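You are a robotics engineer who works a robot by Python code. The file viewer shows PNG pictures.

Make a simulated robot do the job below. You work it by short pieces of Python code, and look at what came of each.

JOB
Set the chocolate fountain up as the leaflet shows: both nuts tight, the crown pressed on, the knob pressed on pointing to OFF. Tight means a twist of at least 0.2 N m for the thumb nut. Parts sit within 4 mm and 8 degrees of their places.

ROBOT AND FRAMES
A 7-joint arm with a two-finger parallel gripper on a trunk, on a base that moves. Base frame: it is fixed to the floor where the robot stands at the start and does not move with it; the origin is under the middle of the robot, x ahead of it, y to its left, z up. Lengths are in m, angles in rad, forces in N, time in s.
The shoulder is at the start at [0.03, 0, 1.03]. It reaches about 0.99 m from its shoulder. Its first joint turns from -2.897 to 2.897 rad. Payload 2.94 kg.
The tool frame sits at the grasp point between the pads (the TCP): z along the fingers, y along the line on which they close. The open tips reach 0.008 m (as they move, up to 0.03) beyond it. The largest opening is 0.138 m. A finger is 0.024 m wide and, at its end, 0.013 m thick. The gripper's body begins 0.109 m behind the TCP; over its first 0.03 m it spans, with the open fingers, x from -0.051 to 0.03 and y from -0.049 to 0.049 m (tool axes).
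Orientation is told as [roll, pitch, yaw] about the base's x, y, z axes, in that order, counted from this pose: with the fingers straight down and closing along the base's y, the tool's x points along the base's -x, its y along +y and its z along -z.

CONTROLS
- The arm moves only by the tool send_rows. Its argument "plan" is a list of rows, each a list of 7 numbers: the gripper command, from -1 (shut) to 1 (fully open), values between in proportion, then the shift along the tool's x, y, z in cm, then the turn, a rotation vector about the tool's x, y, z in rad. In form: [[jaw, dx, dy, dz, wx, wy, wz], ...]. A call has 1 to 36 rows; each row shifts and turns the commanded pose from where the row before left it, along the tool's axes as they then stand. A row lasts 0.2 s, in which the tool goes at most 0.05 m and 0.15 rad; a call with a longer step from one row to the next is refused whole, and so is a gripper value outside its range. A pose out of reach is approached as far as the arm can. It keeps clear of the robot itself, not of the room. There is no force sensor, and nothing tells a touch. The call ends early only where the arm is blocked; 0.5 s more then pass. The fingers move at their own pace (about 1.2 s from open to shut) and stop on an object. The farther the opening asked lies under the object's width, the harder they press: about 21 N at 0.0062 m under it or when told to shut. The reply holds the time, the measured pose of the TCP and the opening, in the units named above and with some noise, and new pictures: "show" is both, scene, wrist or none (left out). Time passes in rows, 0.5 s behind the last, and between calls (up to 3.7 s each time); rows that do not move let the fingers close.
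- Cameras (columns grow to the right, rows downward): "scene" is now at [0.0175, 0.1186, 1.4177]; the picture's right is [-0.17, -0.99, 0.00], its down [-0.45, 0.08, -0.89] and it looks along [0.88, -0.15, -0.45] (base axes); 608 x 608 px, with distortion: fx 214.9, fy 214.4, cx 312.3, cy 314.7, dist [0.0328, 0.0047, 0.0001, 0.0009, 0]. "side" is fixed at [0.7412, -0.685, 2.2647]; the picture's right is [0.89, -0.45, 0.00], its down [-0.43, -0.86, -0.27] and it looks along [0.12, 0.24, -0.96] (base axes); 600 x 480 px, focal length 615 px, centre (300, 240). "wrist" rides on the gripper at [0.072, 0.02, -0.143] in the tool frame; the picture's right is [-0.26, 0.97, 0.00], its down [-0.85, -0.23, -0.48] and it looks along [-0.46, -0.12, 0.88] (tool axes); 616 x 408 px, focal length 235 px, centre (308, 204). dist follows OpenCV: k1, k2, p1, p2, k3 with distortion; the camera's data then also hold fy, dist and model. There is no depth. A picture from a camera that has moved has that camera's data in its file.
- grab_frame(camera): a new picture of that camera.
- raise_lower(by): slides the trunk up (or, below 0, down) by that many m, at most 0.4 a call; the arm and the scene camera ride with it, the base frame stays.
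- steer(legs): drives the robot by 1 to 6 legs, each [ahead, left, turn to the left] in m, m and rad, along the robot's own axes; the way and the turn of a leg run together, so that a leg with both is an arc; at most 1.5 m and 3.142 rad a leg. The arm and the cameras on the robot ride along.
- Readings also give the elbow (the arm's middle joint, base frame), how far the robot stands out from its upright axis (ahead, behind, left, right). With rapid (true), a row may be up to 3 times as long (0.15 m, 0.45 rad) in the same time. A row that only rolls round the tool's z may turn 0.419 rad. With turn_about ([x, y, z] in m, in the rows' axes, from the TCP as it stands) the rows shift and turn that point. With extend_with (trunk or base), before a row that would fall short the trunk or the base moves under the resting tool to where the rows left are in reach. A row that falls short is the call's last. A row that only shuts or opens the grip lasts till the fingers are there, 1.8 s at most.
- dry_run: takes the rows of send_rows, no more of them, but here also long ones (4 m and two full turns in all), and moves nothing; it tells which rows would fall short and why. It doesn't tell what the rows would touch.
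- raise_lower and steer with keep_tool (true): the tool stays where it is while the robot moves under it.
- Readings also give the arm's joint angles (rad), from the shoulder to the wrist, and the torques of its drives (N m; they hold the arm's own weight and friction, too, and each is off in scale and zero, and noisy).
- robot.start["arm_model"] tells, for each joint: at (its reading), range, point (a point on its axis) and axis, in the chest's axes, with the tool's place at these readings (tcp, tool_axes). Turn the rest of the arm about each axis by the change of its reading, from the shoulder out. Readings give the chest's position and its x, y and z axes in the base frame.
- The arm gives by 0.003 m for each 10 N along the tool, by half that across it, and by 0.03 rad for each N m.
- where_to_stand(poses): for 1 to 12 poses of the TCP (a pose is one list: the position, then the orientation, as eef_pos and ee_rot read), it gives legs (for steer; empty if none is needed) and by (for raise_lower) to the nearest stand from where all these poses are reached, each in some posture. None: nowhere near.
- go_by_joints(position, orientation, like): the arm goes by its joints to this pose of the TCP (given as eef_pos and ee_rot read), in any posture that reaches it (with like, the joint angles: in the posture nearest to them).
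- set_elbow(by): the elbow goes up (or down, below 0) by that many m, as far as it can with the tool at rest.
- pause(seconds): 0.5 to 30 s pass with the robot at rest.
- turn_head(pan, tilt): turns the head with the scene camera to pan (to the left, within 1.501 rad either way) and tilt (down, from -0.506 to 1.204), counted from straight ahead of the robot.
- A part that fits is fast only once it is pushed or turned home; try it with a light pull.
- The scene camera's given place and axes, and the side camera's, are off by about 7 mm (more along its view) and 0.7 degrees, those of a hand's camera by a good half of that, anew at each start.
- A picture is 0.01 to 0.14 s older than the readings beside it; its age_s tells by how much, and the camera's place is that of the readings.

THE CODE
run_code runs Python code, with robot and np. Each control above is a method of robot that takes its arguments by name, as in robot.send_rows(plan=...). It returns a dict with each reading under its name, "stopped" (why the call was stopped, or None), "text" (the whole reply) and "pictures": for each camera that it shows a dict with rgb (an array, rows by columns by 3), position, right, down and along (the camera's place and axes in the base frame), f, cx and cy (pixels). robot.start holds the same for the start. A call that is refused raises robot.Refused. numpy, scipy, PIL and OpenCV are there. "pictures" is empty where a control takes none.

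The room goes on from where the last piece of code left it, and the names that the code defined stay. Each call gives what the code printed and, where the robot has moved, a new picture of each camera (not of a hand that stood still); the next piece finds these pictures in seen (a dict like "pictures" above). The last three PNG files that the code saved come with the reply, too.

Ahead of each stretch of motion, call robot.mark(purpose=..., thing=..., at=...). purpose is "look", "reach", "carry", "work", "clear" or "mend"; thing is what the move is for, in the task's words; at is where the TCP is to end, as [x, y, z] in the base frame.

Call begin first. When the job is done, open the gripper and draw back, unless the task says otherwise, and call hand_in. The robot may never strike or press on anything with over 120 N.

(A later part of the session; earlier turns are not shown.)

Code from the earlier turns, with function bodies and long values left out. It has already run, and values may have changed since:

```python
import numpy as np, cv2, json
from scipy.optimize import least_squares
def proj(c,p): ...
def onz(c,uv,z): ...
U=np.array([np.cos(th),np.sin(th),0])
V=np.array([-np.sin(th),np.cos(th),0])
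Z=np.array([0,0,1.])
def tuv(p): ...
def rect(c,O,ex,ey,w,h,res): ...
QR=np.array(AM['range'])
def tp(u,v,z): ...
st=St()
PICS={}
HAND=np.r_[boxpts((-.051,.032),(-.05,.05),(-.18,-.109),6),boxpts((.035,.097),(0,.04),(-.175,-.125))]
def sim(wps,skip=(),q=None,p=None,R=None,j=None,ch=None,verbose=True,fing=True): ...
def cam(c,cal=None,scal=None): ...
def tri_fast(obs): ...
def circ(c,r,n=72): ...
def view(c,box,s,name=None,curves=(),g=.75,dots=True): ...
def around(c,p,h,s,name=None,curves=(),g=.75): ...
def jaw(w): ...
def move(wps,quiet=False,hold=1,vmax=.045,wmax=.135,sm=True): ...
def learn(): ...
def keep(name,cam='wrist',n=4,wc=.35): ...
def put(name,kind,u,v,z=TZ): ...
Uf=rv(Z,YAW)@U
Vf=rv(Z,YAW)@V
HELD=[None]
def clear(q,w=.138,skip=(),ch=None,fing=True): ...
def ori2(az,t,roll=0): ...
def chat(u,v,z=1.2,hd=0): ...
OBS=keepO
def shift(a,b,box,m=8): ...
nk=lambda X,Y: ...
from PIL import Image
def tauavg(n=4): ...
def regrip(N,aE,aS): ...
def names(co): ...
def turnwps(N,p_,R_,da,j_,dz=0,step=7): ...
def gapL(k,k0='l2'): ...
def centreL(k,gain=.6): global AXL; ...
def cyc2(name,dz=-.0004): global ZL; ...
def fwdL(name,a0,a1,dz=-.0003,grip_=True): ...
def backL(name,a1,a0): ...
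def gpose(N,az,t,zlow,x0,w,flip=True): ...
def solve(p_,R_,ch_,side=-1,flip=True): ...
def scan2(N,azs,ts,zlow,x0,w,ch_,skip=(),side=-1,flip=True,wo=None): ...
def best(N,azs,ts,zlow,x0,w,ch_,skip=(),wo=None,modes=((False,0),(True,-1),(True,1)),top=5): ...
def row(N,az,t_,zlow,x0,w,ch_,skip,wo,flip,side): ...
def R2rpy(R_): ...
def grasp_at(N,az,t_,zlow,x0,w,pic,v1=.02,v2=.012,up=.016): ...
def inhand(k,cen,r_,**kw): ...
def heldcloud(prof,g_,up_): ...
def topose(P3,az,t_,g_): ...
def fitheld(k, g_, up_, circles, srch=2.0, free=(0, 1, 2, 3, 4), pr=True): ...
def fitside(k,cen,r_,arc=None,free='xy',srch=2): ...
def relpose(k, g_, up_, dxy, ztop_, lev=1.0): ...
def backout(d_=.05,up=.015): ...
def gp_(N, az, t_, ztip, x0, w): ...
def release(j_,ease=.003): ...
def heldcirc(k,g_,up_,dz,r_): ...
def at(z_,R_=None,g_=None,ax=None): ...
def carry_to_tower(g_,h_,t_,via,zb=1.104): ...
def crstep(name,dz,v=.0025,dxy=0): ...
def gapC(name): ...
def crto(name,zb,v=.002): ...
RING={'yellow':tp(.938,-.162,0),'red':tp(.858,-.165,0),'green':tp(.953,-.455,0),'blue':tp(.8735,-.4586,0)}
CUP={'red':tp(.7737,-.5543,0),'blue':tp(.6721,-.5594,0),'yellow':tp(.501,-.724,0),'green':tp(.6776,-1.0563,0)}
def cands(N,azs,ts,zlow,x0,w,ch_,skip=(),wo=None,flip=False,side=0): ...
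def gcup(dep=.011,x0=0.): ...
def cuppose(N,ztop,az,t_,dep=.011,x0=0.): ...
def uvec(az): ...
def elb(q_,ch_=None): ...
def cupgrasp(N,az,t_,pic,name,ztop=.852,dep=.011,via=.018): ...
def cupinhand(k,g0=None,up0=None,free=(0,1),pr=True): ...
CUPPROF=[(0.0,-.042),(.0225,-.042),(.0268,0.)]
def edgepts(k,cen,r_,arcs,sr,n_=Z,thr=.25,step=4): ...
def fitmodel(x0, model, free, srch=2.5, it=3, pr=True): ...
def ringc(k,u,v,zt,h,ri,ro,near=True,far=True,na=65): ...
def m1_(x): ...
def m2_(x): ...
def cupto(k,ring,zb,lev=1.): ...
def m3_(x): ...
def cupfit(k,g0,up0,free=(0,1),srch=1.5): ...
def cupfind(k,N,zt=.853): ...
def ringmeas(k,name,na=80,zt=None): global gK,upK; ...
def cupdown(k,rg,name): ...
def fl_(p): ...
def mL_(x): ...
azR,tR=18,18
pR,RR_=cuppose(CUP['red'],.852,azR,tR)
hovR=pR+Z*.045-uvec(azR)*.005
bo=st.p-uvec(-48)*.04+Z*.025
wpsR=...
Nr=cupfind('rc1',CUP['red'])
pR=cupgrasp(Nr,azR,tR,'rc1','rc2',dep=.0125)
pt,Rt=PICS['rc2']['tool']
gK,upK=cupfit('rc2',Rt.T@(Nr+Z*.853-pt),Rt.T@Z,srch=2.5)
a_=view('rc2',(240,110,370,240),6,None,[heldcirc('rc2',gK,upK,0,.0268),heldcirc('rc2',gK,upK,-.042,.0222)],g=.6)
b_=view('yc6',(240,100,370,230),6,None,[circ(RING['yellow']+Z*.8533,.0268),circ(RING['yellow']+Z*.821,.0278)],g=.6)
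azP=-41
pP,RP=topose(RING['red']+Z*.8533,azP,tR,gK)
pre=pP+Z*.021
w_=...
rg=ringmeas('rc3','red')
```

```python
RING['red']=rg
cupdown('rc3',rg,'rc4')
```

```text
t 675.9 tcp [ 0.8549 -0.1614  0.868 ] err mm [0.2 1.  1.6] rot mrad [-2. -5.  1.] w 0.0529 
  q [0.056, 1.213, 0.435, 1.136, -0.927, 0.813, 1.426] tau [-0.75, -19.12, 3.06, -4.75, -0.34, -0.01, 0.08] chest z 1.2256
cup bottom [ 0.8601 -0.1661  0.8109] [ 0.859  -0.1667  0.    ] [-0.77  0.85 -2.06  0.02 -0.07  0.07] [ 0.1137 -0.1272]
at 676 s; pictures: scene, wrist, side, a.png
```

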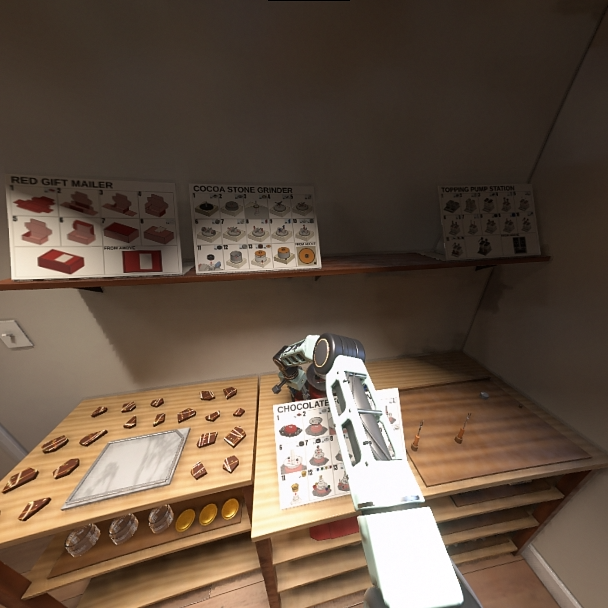

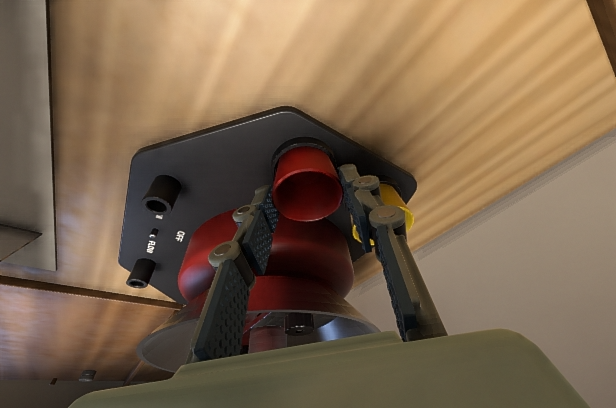

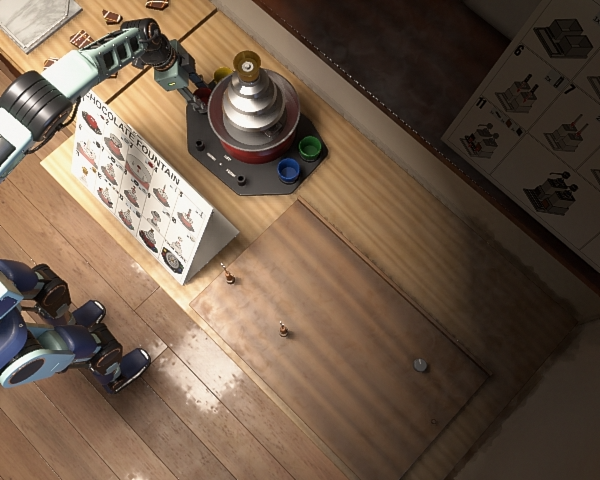

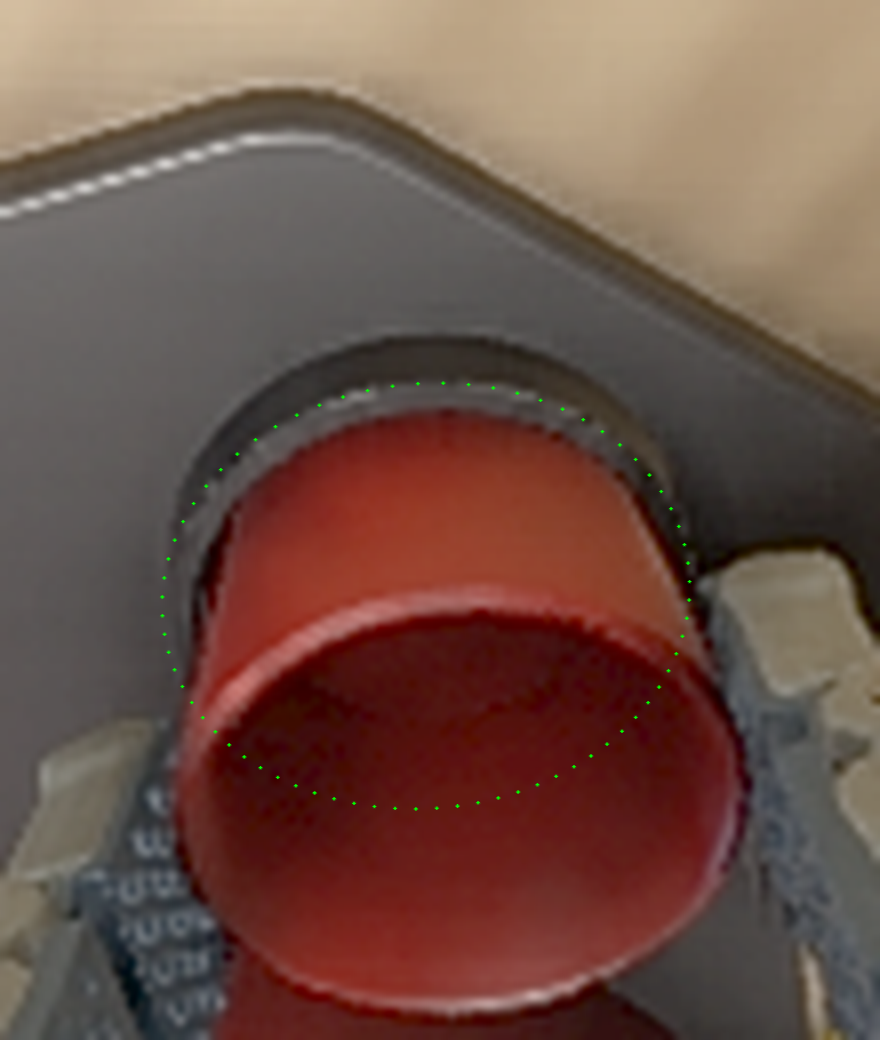

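```python
HELD[0]=None;put('redf','cup',*tuv(RING['red'])[:2],.8115)
S_sh=tp(.7711,-.3167,.817)
ims=[around(k,S_sh,16,14,None,[],g=.5) for k in('bc3','bc4','gc3','rc1','rc2','yc4','yc5','rc3')]
Image.fromarray(np.vstack([np.hstack(ims[:4]),np.hstack(ims[4:])])).save('a.png')
# rectified top view of the label area
ims=[]
for k in('bc3','rc1','rc3','yc3'):
    im=rect(cam(k),S_sh*[1,1,0]+Z*.8118+Uf*.07+Vf*.1,-Vf,-Uf,.2,.11,.00025);ims.append((255*(im/255.)**.55).astype(np.uint8)[:440,:800])
Image.fromarray(np.vstack([np.hstack(ims[:2]),np.hstack(ims[2:])])).save('b.png')
```

```text
box (np.int64(473), np.int64(109)) s 14
box (np.int64(488), np.int64(124)) s 14
box (np.int64(571), np.int64(34)) s 14
box (np.int64(501), np.int64(128)) s 14
box (np.int64(539), np.int64(150)) s 14
box (np.int64(63), np.int64(185)) s 14
box (np.int64(55), np.int64(201)) s 14
box (np.int64(146), np.int64(200)) s 14
at 676 s; pictures: a.png, b.png
```

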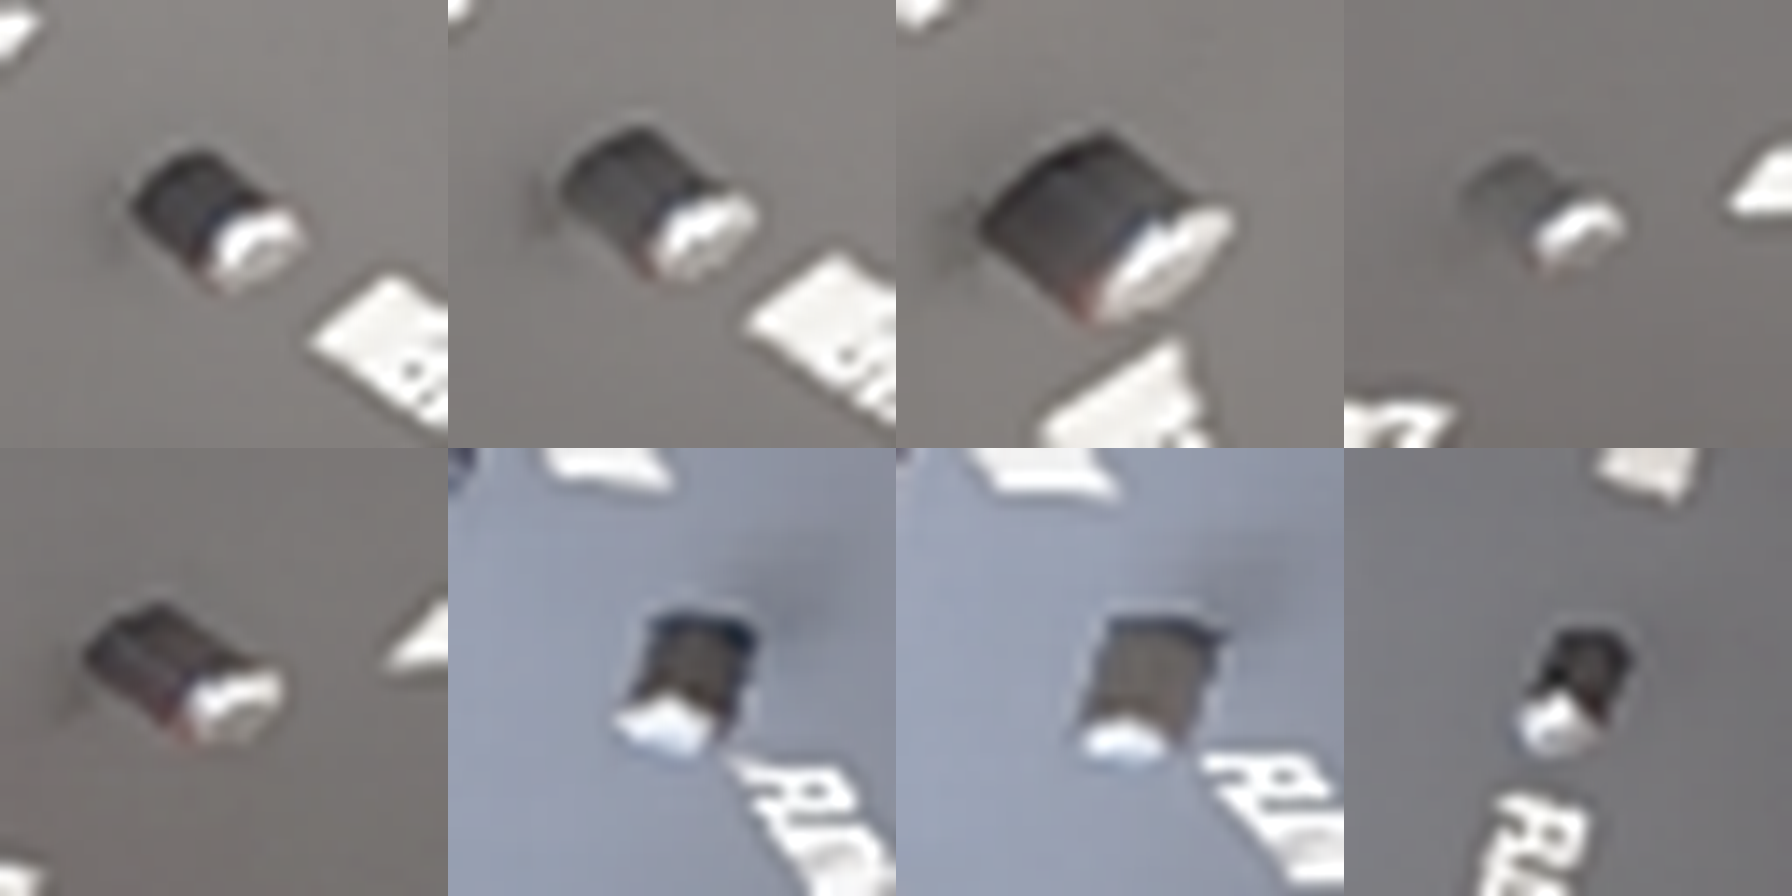

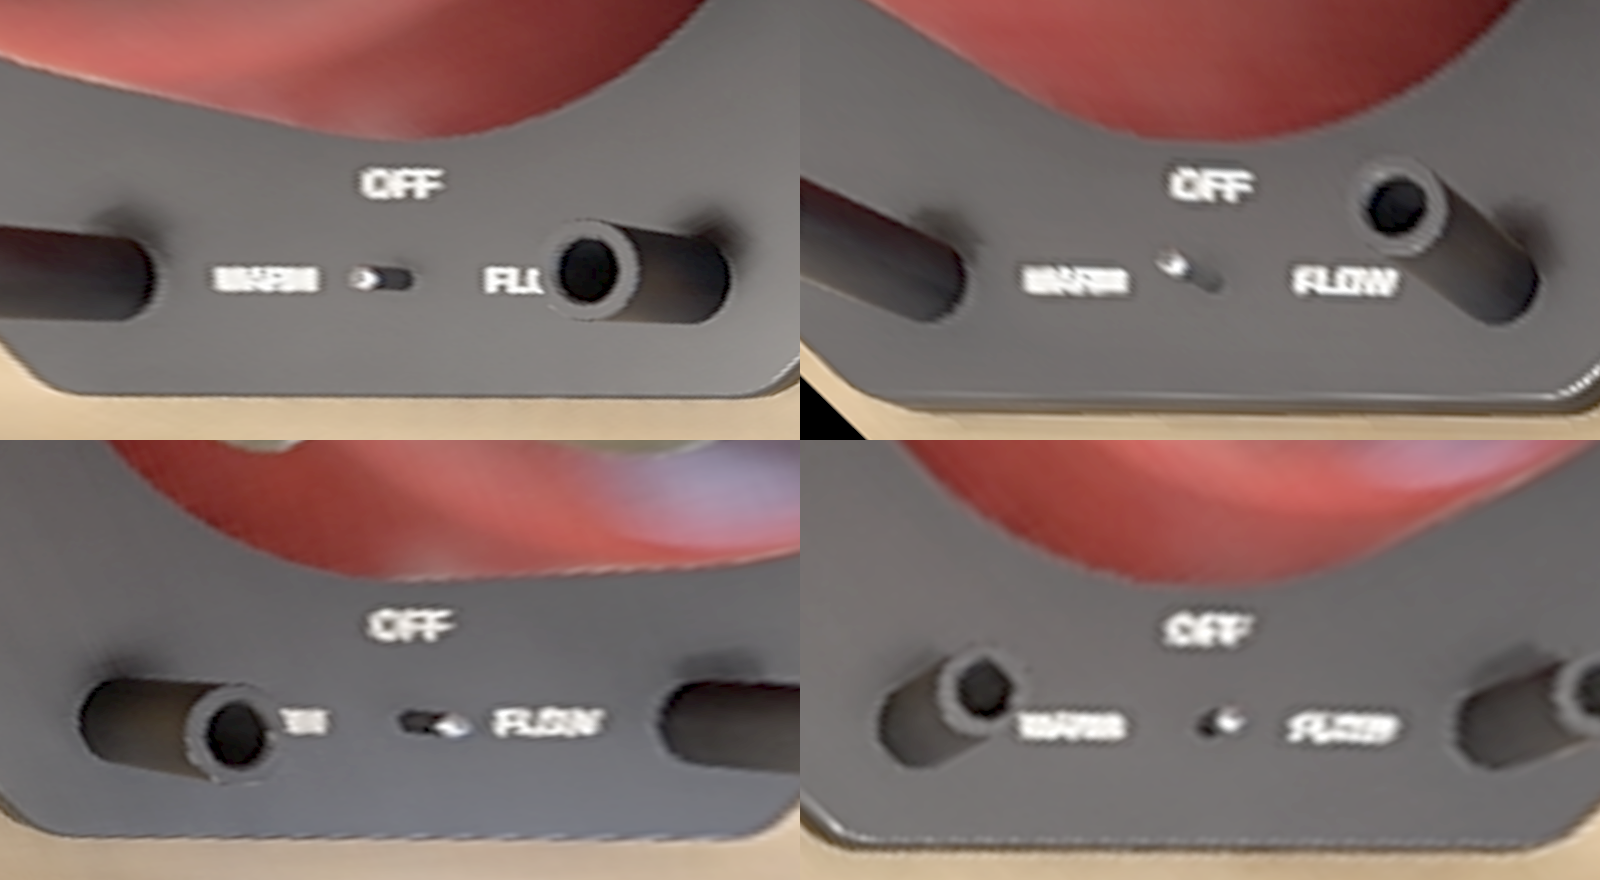

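```python
def mk_(x): return [(k,tp(x[0],x[1],x[2]),x[3],[(100,260)]) for k in('ts1','ts2','ts3','gc1')]+[(k,tp(x[0],x[1],x[4]),x[5],[(-70,70)]) for k in('ts1','ts2','ts3','gc1')]
xk=fitmodel([.7441,-1.0088,.8315,.0143,.811,.0145],mk_,[0,1,2,3,5],srch=2.5)
ims=[]
for k in('ts1','ts2','ts3','gc1'):
    im=rect(cam(k),tp(xk[0],xk[1],xk[2])+U*.022+V*.022,-V,-U,.044,.044,.0001);im=(255*(im/255.)**.55).astype(np.uint8)[:440,:440].copy()
    g_=im.astype(float).mean(2);yy,xx=np.mgrid[:440,:440];m=np.hypot(xx-220,yy-220)<135
    w_=np.clip(g_-np.median(g_[m])-15,0,None)*m;cx_,cy_=(w_*xx).sum()/w_.sum(),(w_*yy).sum()/w_.sum()
    C_=np.cov(np.c_[xx.ravel(),yy.ravel()].T,aweights=w_.ravel());ev=np.linalg.eigh(C_)[1][:,1];ev*=np.sign(ev@[cx_-220,cy_-220])
    print(k,'by centroid %.1f by axis %.1f'%(np.degrees(np.arctan2(220-cx_,220-cy_)),np.degrees(np.arctan2(-ev[0],-ev[1]))))
    cv2.circle(im,(220,220),2,(0,255,0),-1);cv2.circle(im,(220,220),int(xk[3]*1e4),(0,255,0),1);ims.append(im)
Image.fromarray(np.hstack(ims)).save('a.png')
ims=[around(k,tp(xk[0],xk[1],.822),40,7,None,[circ(tp(*xk[:3]),xk[3],36),circ(tp(xk[0],xk[1],xk[4]),xk[5],36)],g=.5) for k in('ts1','ts3','gc1')]
Image.fromarray(np.hstack(ims)).save('b.png')
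```

```text
[ 0.745  -1.0083  0.8319  0.0133  0.811   0.0146] inl 159/261
ts1 by centroid 50.7 by axis 21.0
ts2 by centroid 53.1 by axis 35.4
ts3 by centroid 53.7 by axis 48.1
gc1 by centroid 46.9 by axis 46.2
box (np.int64(306), np.int64(1)) s 7
box (np.int64(324), np.int64(35)) s 7
box (np.int64(300), np.int64(133)) s 7
at 676 s; pictures: a.png, b.png
```

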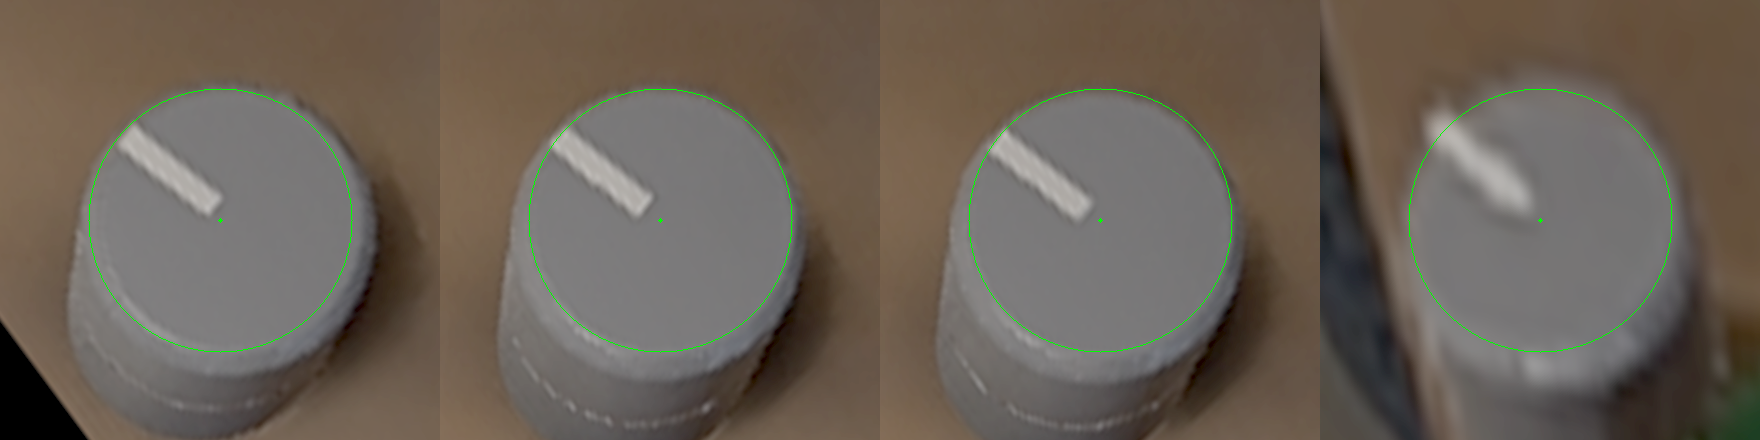

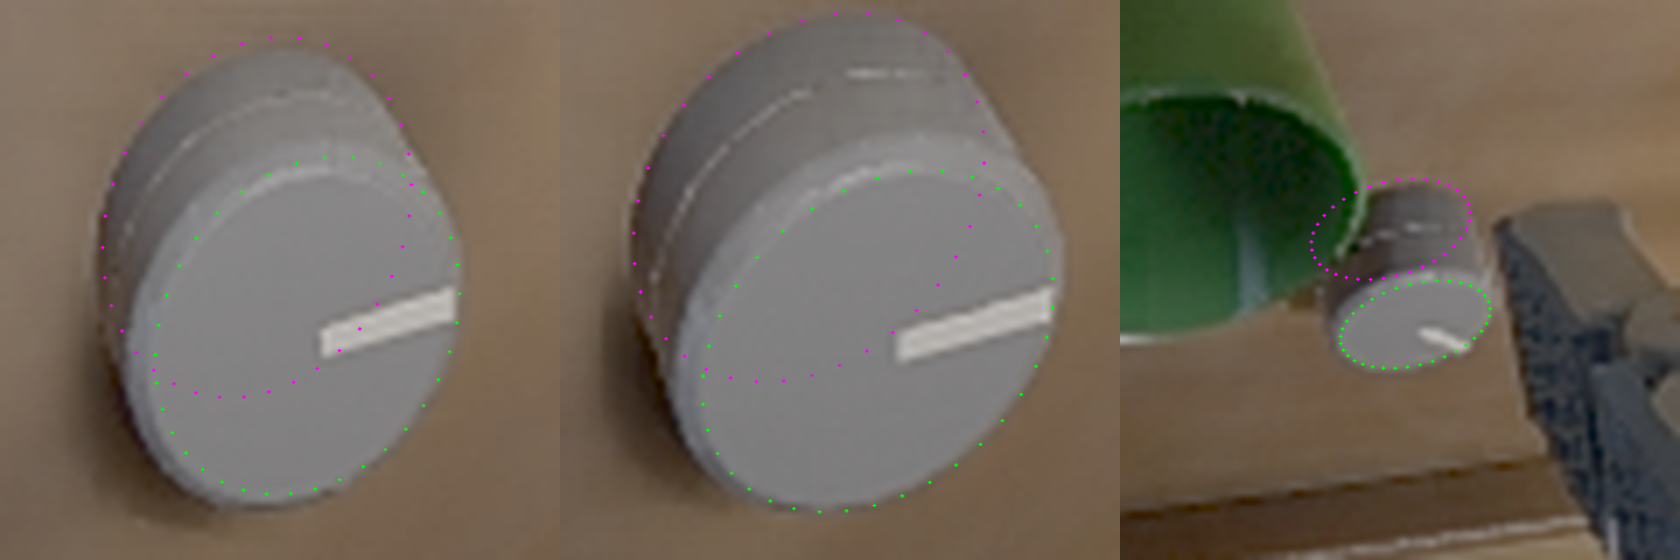

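```python
KN=tp(.7448,-1.0084,0);SHF=tp(.7711,-.3167,0)
HOLD={'L':tp(.7672,-.2452,0),'R':tp(.7745,-.3889,0)};FORK={1:tp(.5794,-.5494,0),2:tp(.5795,-.7295,0)}
def grid(N,azs,ts,zlow,x0,w,ch_,skip=(),wo=None,flip=False,side=0):
    print('     az',' '.join('%9d'%a for a in azs))
    for t_ in ts:
        L=[]
        for az in azs:
            p_,R_=gpose(N,az,t_,zlow,x0,w,flip);q_,e_=solve(p_,R_,ch_,side,flip)
            mg=np.minimum(q_-QR[:,0],QR[:,1]-q_).min()
            if e_>5e-4 or mg<.05 or q_[3]<.45: L.append('        -');continue
            cl=sorted([(float(x),k) for k,x in clear(q_,wo or w,skip,ch_).items() if k!='table'])[0]
            L.append('%3d%-6s'%(round(cl[0]*1e3),cl[1][:6]))
        print('  t %3d'%t_,' '.join(L))
ch_=chat(.144,-.45,1.225)
print('knob place, camera beneath, stand -0.45');grid(SHF,list(range(-90,100,15)),(-5,0,4,8,12,20,30,40,50,60),.8165,0,.0295,ch_,('knob',),.040)
print('camera above');grid(SHF,list(range(-90,100,15)),(10,15,20,25,30,40,50),.8165,0,.0295,ch_,('knob',),.040,True,1)
```

```text
knob place, camera beneath, stand -0.45
     az       -90       -75       -60       -45       -30       -15         0        15        30        45        60        75        90
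  t  -5 -12bowl   -11bowl   -12bowl   -11bowl   -12bowl    -9bowl    -3tierLf  -7bowl   -12bowl   -11bowl   -12bowl   -12bowl   -12bowl  
  t   0 -12bowl   -11bowl   -11bowl   -12bowl    -9bowl    -1bowl     6bowl     2bowl    -7bowl   -11bowl   -12bowl   -12bowl   -12bowl  
  t   4 -12bowl   -12bowl   -12bowl    -9bowl    -3bowl     6bowl     8leaf     1leaf    -1bowl    -8bowl   -11bowl   -11bowl   -12bowl  
  t   8 -12bowl   -12bowl   -12bowl    -6bowl     3bowl     0leaf     0leaf     0leaf     0leaf    -3bowl   -10bowl   -12bowl   -11bowl  
  t  12 -12bowl   -12bowl    -9bowl    -1bowl     2leaf     0leaf     0leaf     0leaf     0leaf     0leaf    -6bowl   -12bowl   -12bowl  
  t  20 -11bowl   -10bowl    -1bowl     4leaf     0leaf    -5leaf    -7leaf    -5leaf     0leaf     0leaf     1bowl    -7bowl   -12bowl  
  t  30 -12bowl    -2bowl    -4leaf   -22leaf   -40leaf   -44leaf   -44leaf   -44leaf   -40leaf   -22leaf     0leaf     2bowl   -10bowl  
  t  40 -12leaf   -24leaf   -37leaf   -52leaf   -44leaf   -43leaf   -43leaf   -43leaf   -44leaf   -52leaf   -26leaf     5motor   -1motor 
  t  50         - -50leaf   -52leaf   -51leaf   -44leaf   -43leaf   -43leaf   -43leaf   -44leaf   -51leaf   -24leaf     5motor   -1motor 
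  t  60         - -51leaf   -52leaf   -52leaf   -44leaf   -43leaf   -43leaf   -43leaf   -44leaf   -44leaf   -31leaf     4leaf     1motor 
camera above
     az       -90       -75       -60       -45       -30       -15         0        15        30        45        60        75        90
  t  10         -         -         -         -         -         -         -   0tierMf  -5tierMf  -1bowl    -8bowl   -12bowl   -12bowl  
  t  15         -         -         -         -         -         -         -  10leaf     6tierMf   5bowl    -3bowl   -10bowl   -12bowl  
  t  20         -         -         -         -         -         -         -  -5leaf     0leaf     1leaf     1bowl    -7bowl   -12bowl  
  t  25         -         -         -         -         -         -         - -26leaf   -19leaf    -2leaf     6motor   -3bowl   -12bowl  
  t  30         -         -         -         -         -         -         - -44leaf   -40leaf   -22leaf     0leaf     2bowl   -10bowl  
  t  40         -         -         -         -         -         -         - -43leaf   -44leaf   -52leaf   -25leaf     5motor   -1motor 
  t  50         -         -         -         - -44leaf           -         - -43leaf   -44leaf   -51leaf   -24leaf     5motor   -1motor
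at 676 s; pictures: none, as the robot has not moved
```

```python
def ln(a,b,n=30): return np.linspace(a,b,n)
LF=[ln(tp(.637,-.487,1.072),tp(.637,-.058,1.072)),ln(tp(.685,-.487,.8),tp(.685,-.058,.8)),ln(tp(.488,-.487,.8),tp(.637,-.487,1.072)),ln(tp(.685,-.487,.8),tp(.637,-.487,1.072))]
ims=[view(k,(0,0,616,408),1.5,None,LF,g=.55) for k in('rc1','rc4','bc1','bc2')]
Image.fromarray(np.vstack([np.hstack(ims[:2]),np.hstack(ims[2:])])).save('a.png')
ims=[view(k,(0,0,616,408),1.5,None,LF,g=.55) for k in('cr3','yc3','nut2d','trav2')]
Image.fromarray(np.vstack([np.hstack(ims[:2]),np.hstack(ims[2:])])).save('b.png')
print(HAND.min(0),HAND.max(0),len(HAND))
```

```text
[-0.051 -0.05  -0.18 ] [ 0.097  0.05  -0.109] 280
at 676 s; pictures: a.png, b.png
```

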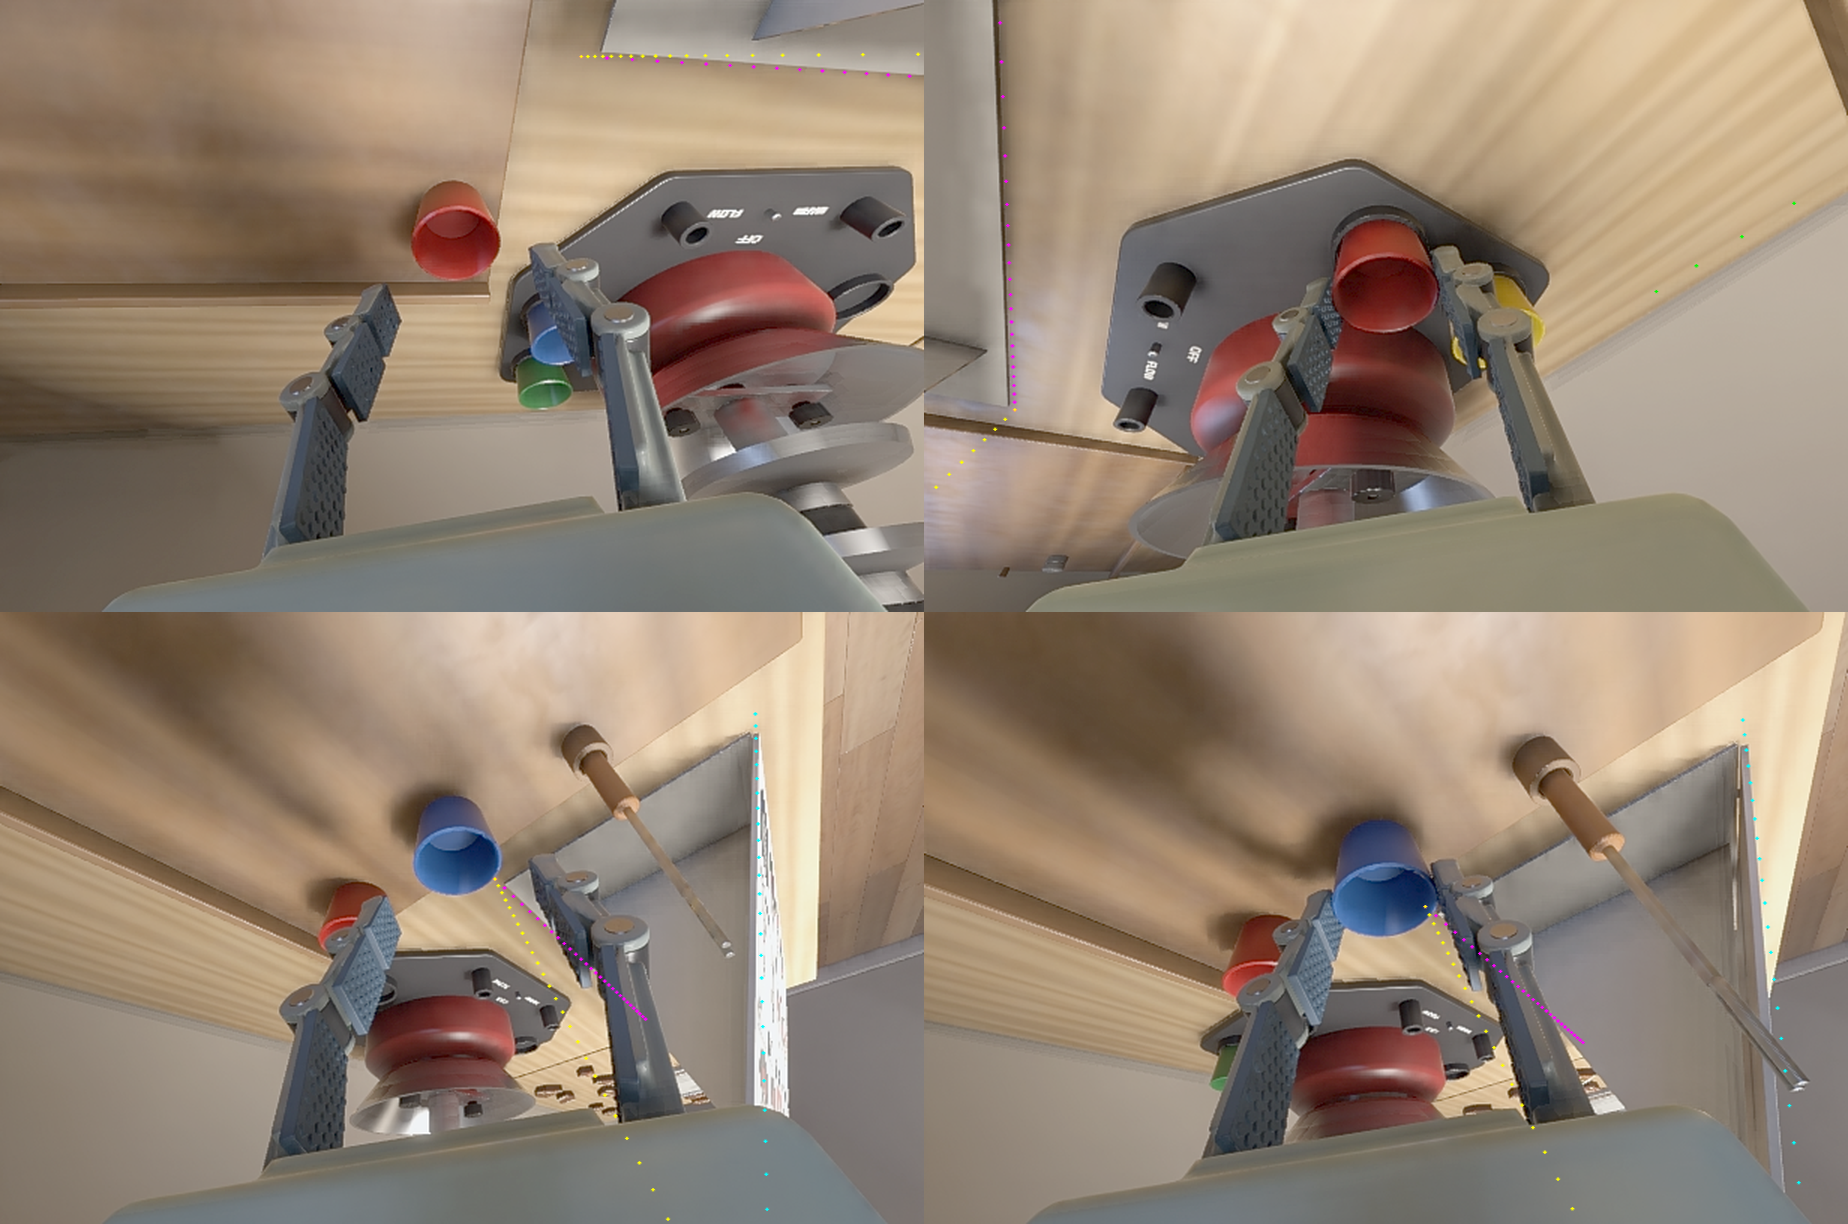

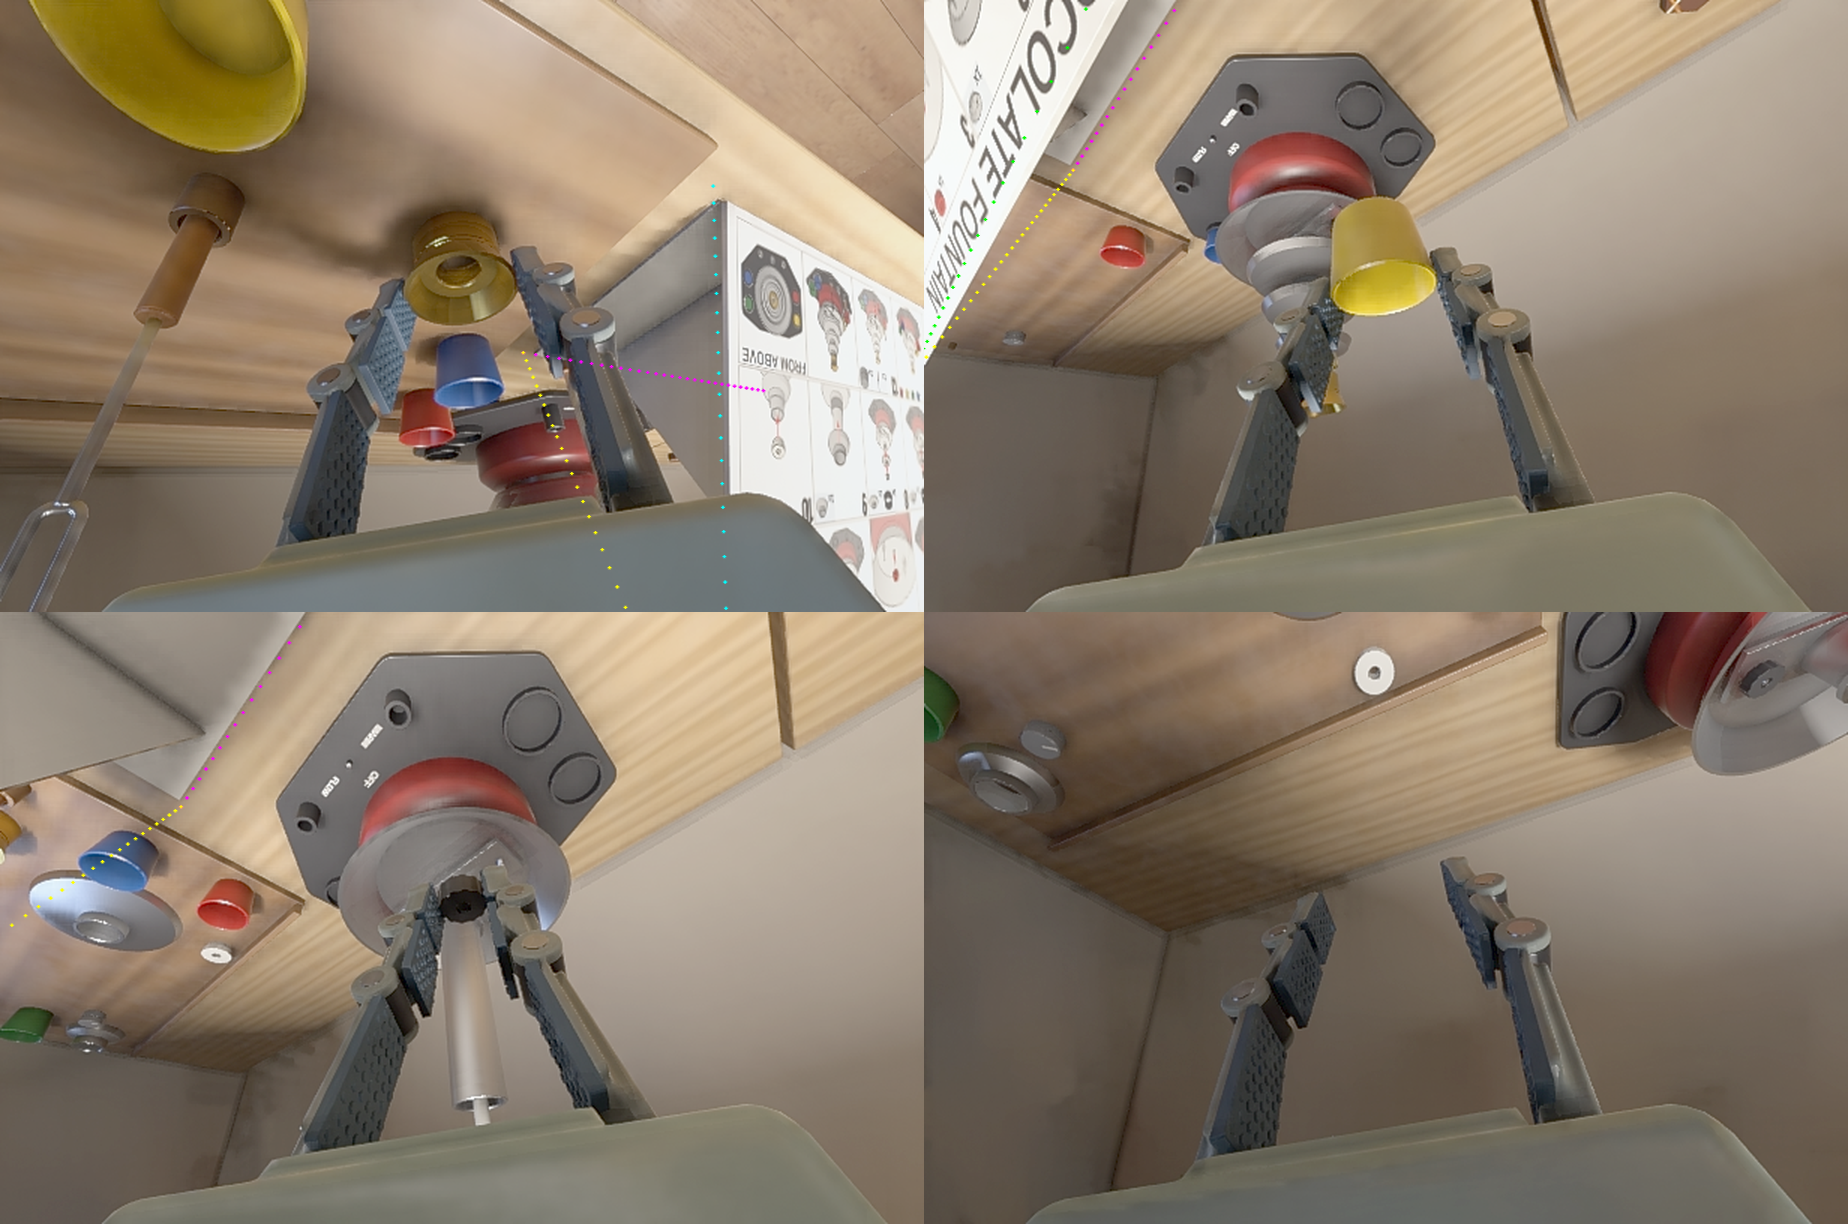

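```python
L_=[]
for k,c in PICS.items():
    if np.asarray(c['rgb']).shape[:2]!=(408,616): continue
    try: cc=cam(k)
    except Exception as e: continue
    P_=LF[0];d_=(P_-cc['position'])@np.array(cc['along']);uv=proj(cc,P_)
    ok=(d_>.03)&(uv[:,0]>0)&(uv[:,0]<616)&(uv[:,1]>0)&(uv[:,1]<320)
    if ok.sum()>2: L_.append(k);print(k,ok.sum(),tuv(cc['position']))
ims=[view(k,(0,0,616,408),1.,None,LF,g=.8) for k in L_[:12]]
while len(ims)%3: ims.append(ims[0]*0)
Image.fromarray(np.vstack([np.hstack(ims[i:i+3]) for i in range(0,len(ims),3)])).save('a.png')
```

```text
up1 30 [ 0.3908 -0.2684  1.2214]
d1 5 [ 0.6049 -0.6683  1.2221]
tl0 30 [ 0.6005 -0.811   1.1375]
tl4 6 [ 0.6715 -0.5178  1.2581]
yc3 20 [ 0.6368 -0.0346  1.2025]
at 676 s; pictures: a.png
```

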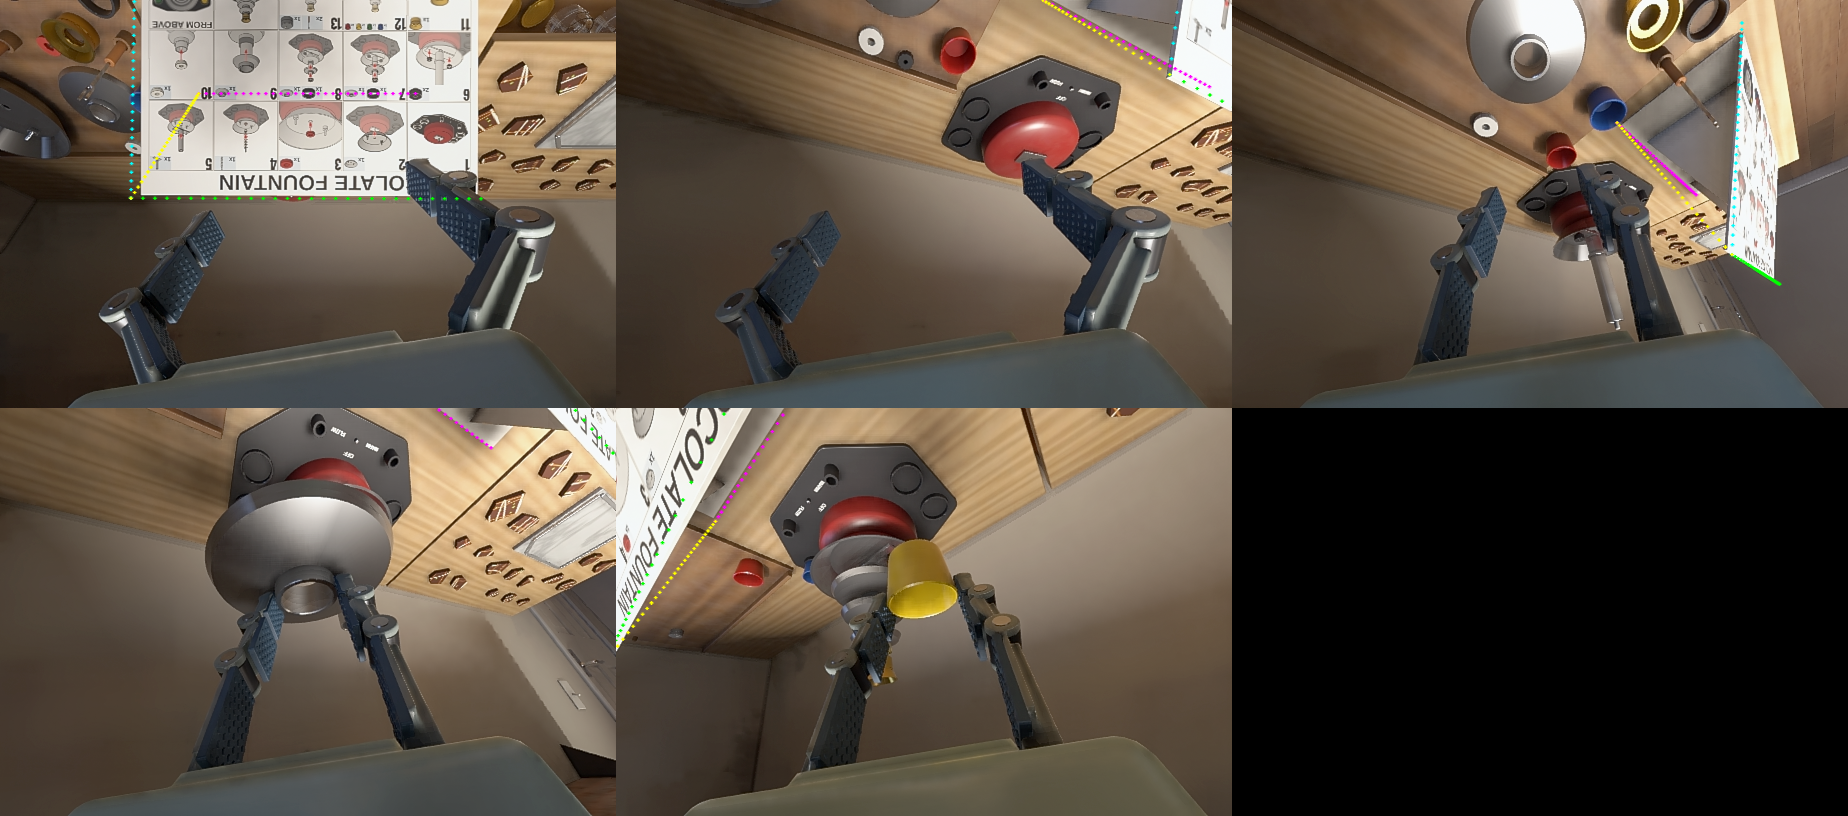

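```python
ims=[view('yc3',(0,0,160,260),3,None,[],g=1),view('tl4',(456,0,616,260),3,None,[],g=1),view('d1',(456,0,616,260),3,None,[],g=1),view('tl0',(440,60,600,320),3,None,[],g=1)]
Image.fromarray(np.hstack(ims)).save('a.png')
view('up1',(120,150,500,220),5,'b.png',[],g=1);
```

```text
at 676 s; pictures: a.png, b.png
```

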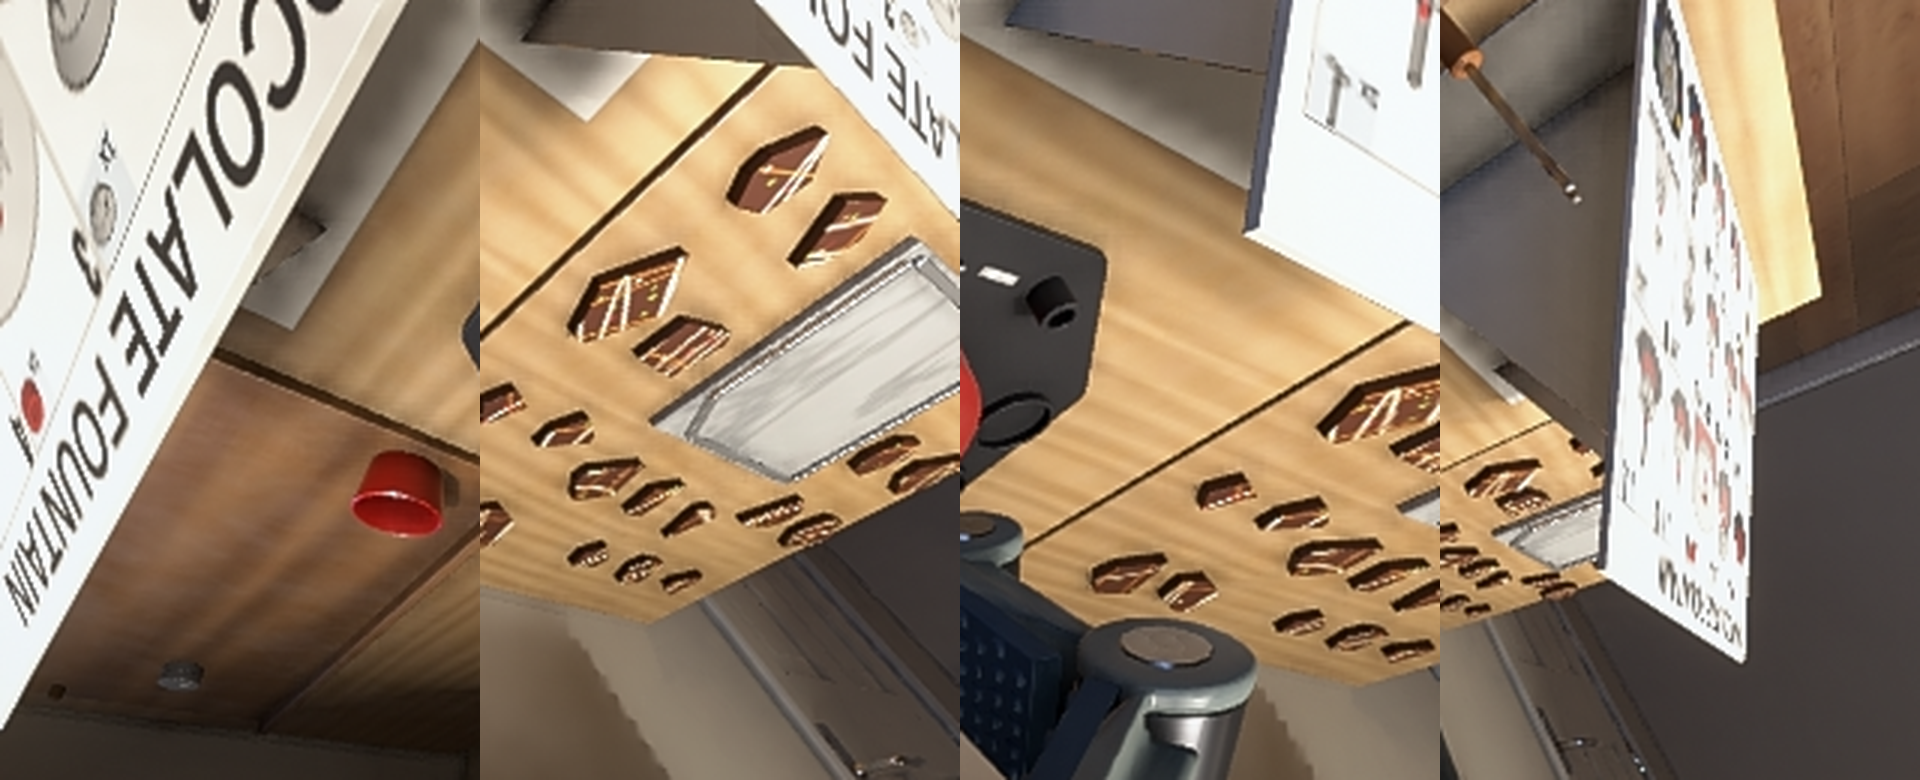

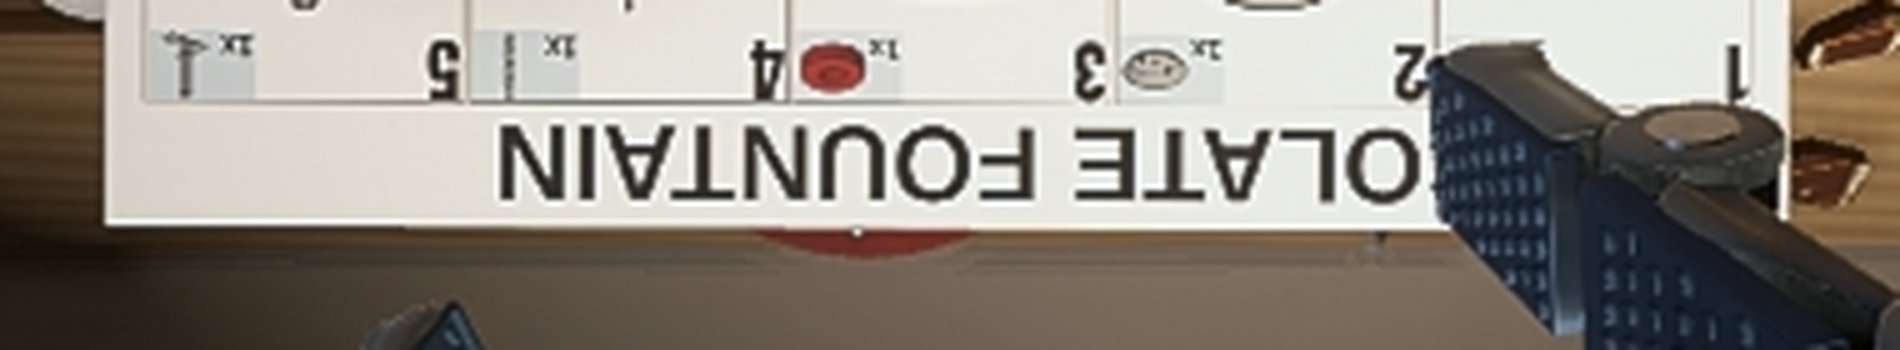

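```python
def P3(x0,y0,s,X,Y): return np.array([x0+(X+.5)/s-.5,y0+(Y+.5)/s-.5])
E_=[('yc3',P3(0,0,3,409,0)),('yc3',P3(0,0,3,213,355)),('yc3',P3(0,0,3,4,728)),('tl4',P3(456,0,3,755-480,0)),('tl4',P3(456,0,3,958-480,222)),('d1',P3(456,0,3,1244-960,235)),('d1',P3(456,0,3,1438-960,335)),('tl0',P3(440,60,3,1598-1440,568)),('tl0',P3(440,60,3,1744-1440,664)),('up1',P3(120,150,5,105,225)),('up1',P3(120,150,5,1400,231))]
def rayd(k,uv):
    cc=cam(k);return cc['position'],np.array(cc['right'])*(uv[0]-cc['cx'])/cc['f']+np.array(cc['down'])*(uv[1]-cc['cy'])/cc['f']+np.array(cc['along'])
def resE(x):
    a=tp(x[0],-.27,x[1]);d=V+U*x[2];o=[]
    for k,uv in E_:
        c_,r_=rayd(k,uv);n_=np.cross(d,r_);n_/=np.linalg.norm(n_);o.append((a-c_)@n_*1e3)
    return o
s=least_squares(resE,[.645,1.06,0]);print(s.x,np.round(s.fun,1))
print('right corner',tuv(np.array(tri_fast([('d1',E_[5][1]),('tl0',E_[7][1]),('up1',E_[9][1])]))) if False else '')
def tri2(ob):
    A=0;b=0
    for k,uv in ob:
        c_,r_=rayd(k,uv);r_=r_/np.linalg.norm(r_);M=np.eye(3)-np.outer(r_,r_);A=A+M;b=b+M@c_
    return np.linalg.solve(A,b)
print('right corner',tuv(tri2([E_[5],E_[7],E_[9]])))
print('gusset L foot',tuv(onz(cam('tl4'),P3(456,0,3,524-480,41),.803)),tuv(onz(cam('d1'),P3(456,0,3,1007-960,25),.803)))
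print('gusset R foot',tuv(onz(cam('yc3'),P3(0,0,3,324,229),.803)),tuv(onz(cam('rc1'),P3(0,0,1.5,753,41),.803)))
print('gusset R top',[tuv(c_+r_*((-.39-c_@V)/(r_@V))) for c_,r_ in[rayd('tl0',P3(440,60,3,1604-1440,437))]])
print('panel',[tuv(c_+r_*((-.472-c_@V)/(r_@V))) for c_,r_ in[rayd('tl0',P3(440,60,3,1639-1440,0)),rayd('d1',P3(456,0,3,1280-960,0))]])
```

```text
[0.6433 1.0635 0.0077] [-0.6 -0.3 -0.   0.7  1.4 -0.4 -0.4 -0.5 -0.9  0.8  0.5]
right corner 
right corner [ 0.641  -0.4789  1.0646]
gusset L foot [ 0.674  -0.1402  0.803 ] [ 0.6711 -0.3917  0.803 ]
gusset R foot [ 0.67   -0.3935  0.803 ] [ 0.6732 -0.394   0.803 ]
gusset R top [array([ 0.6211, -0.39  ,  0.9856])]
panel [array([ 0.5139, -0.472 ,  0.8369]), array([ 0.6129, -0.472 ,  1.0111])]
at 676 s; pictures: none, as the robot has not moved
```

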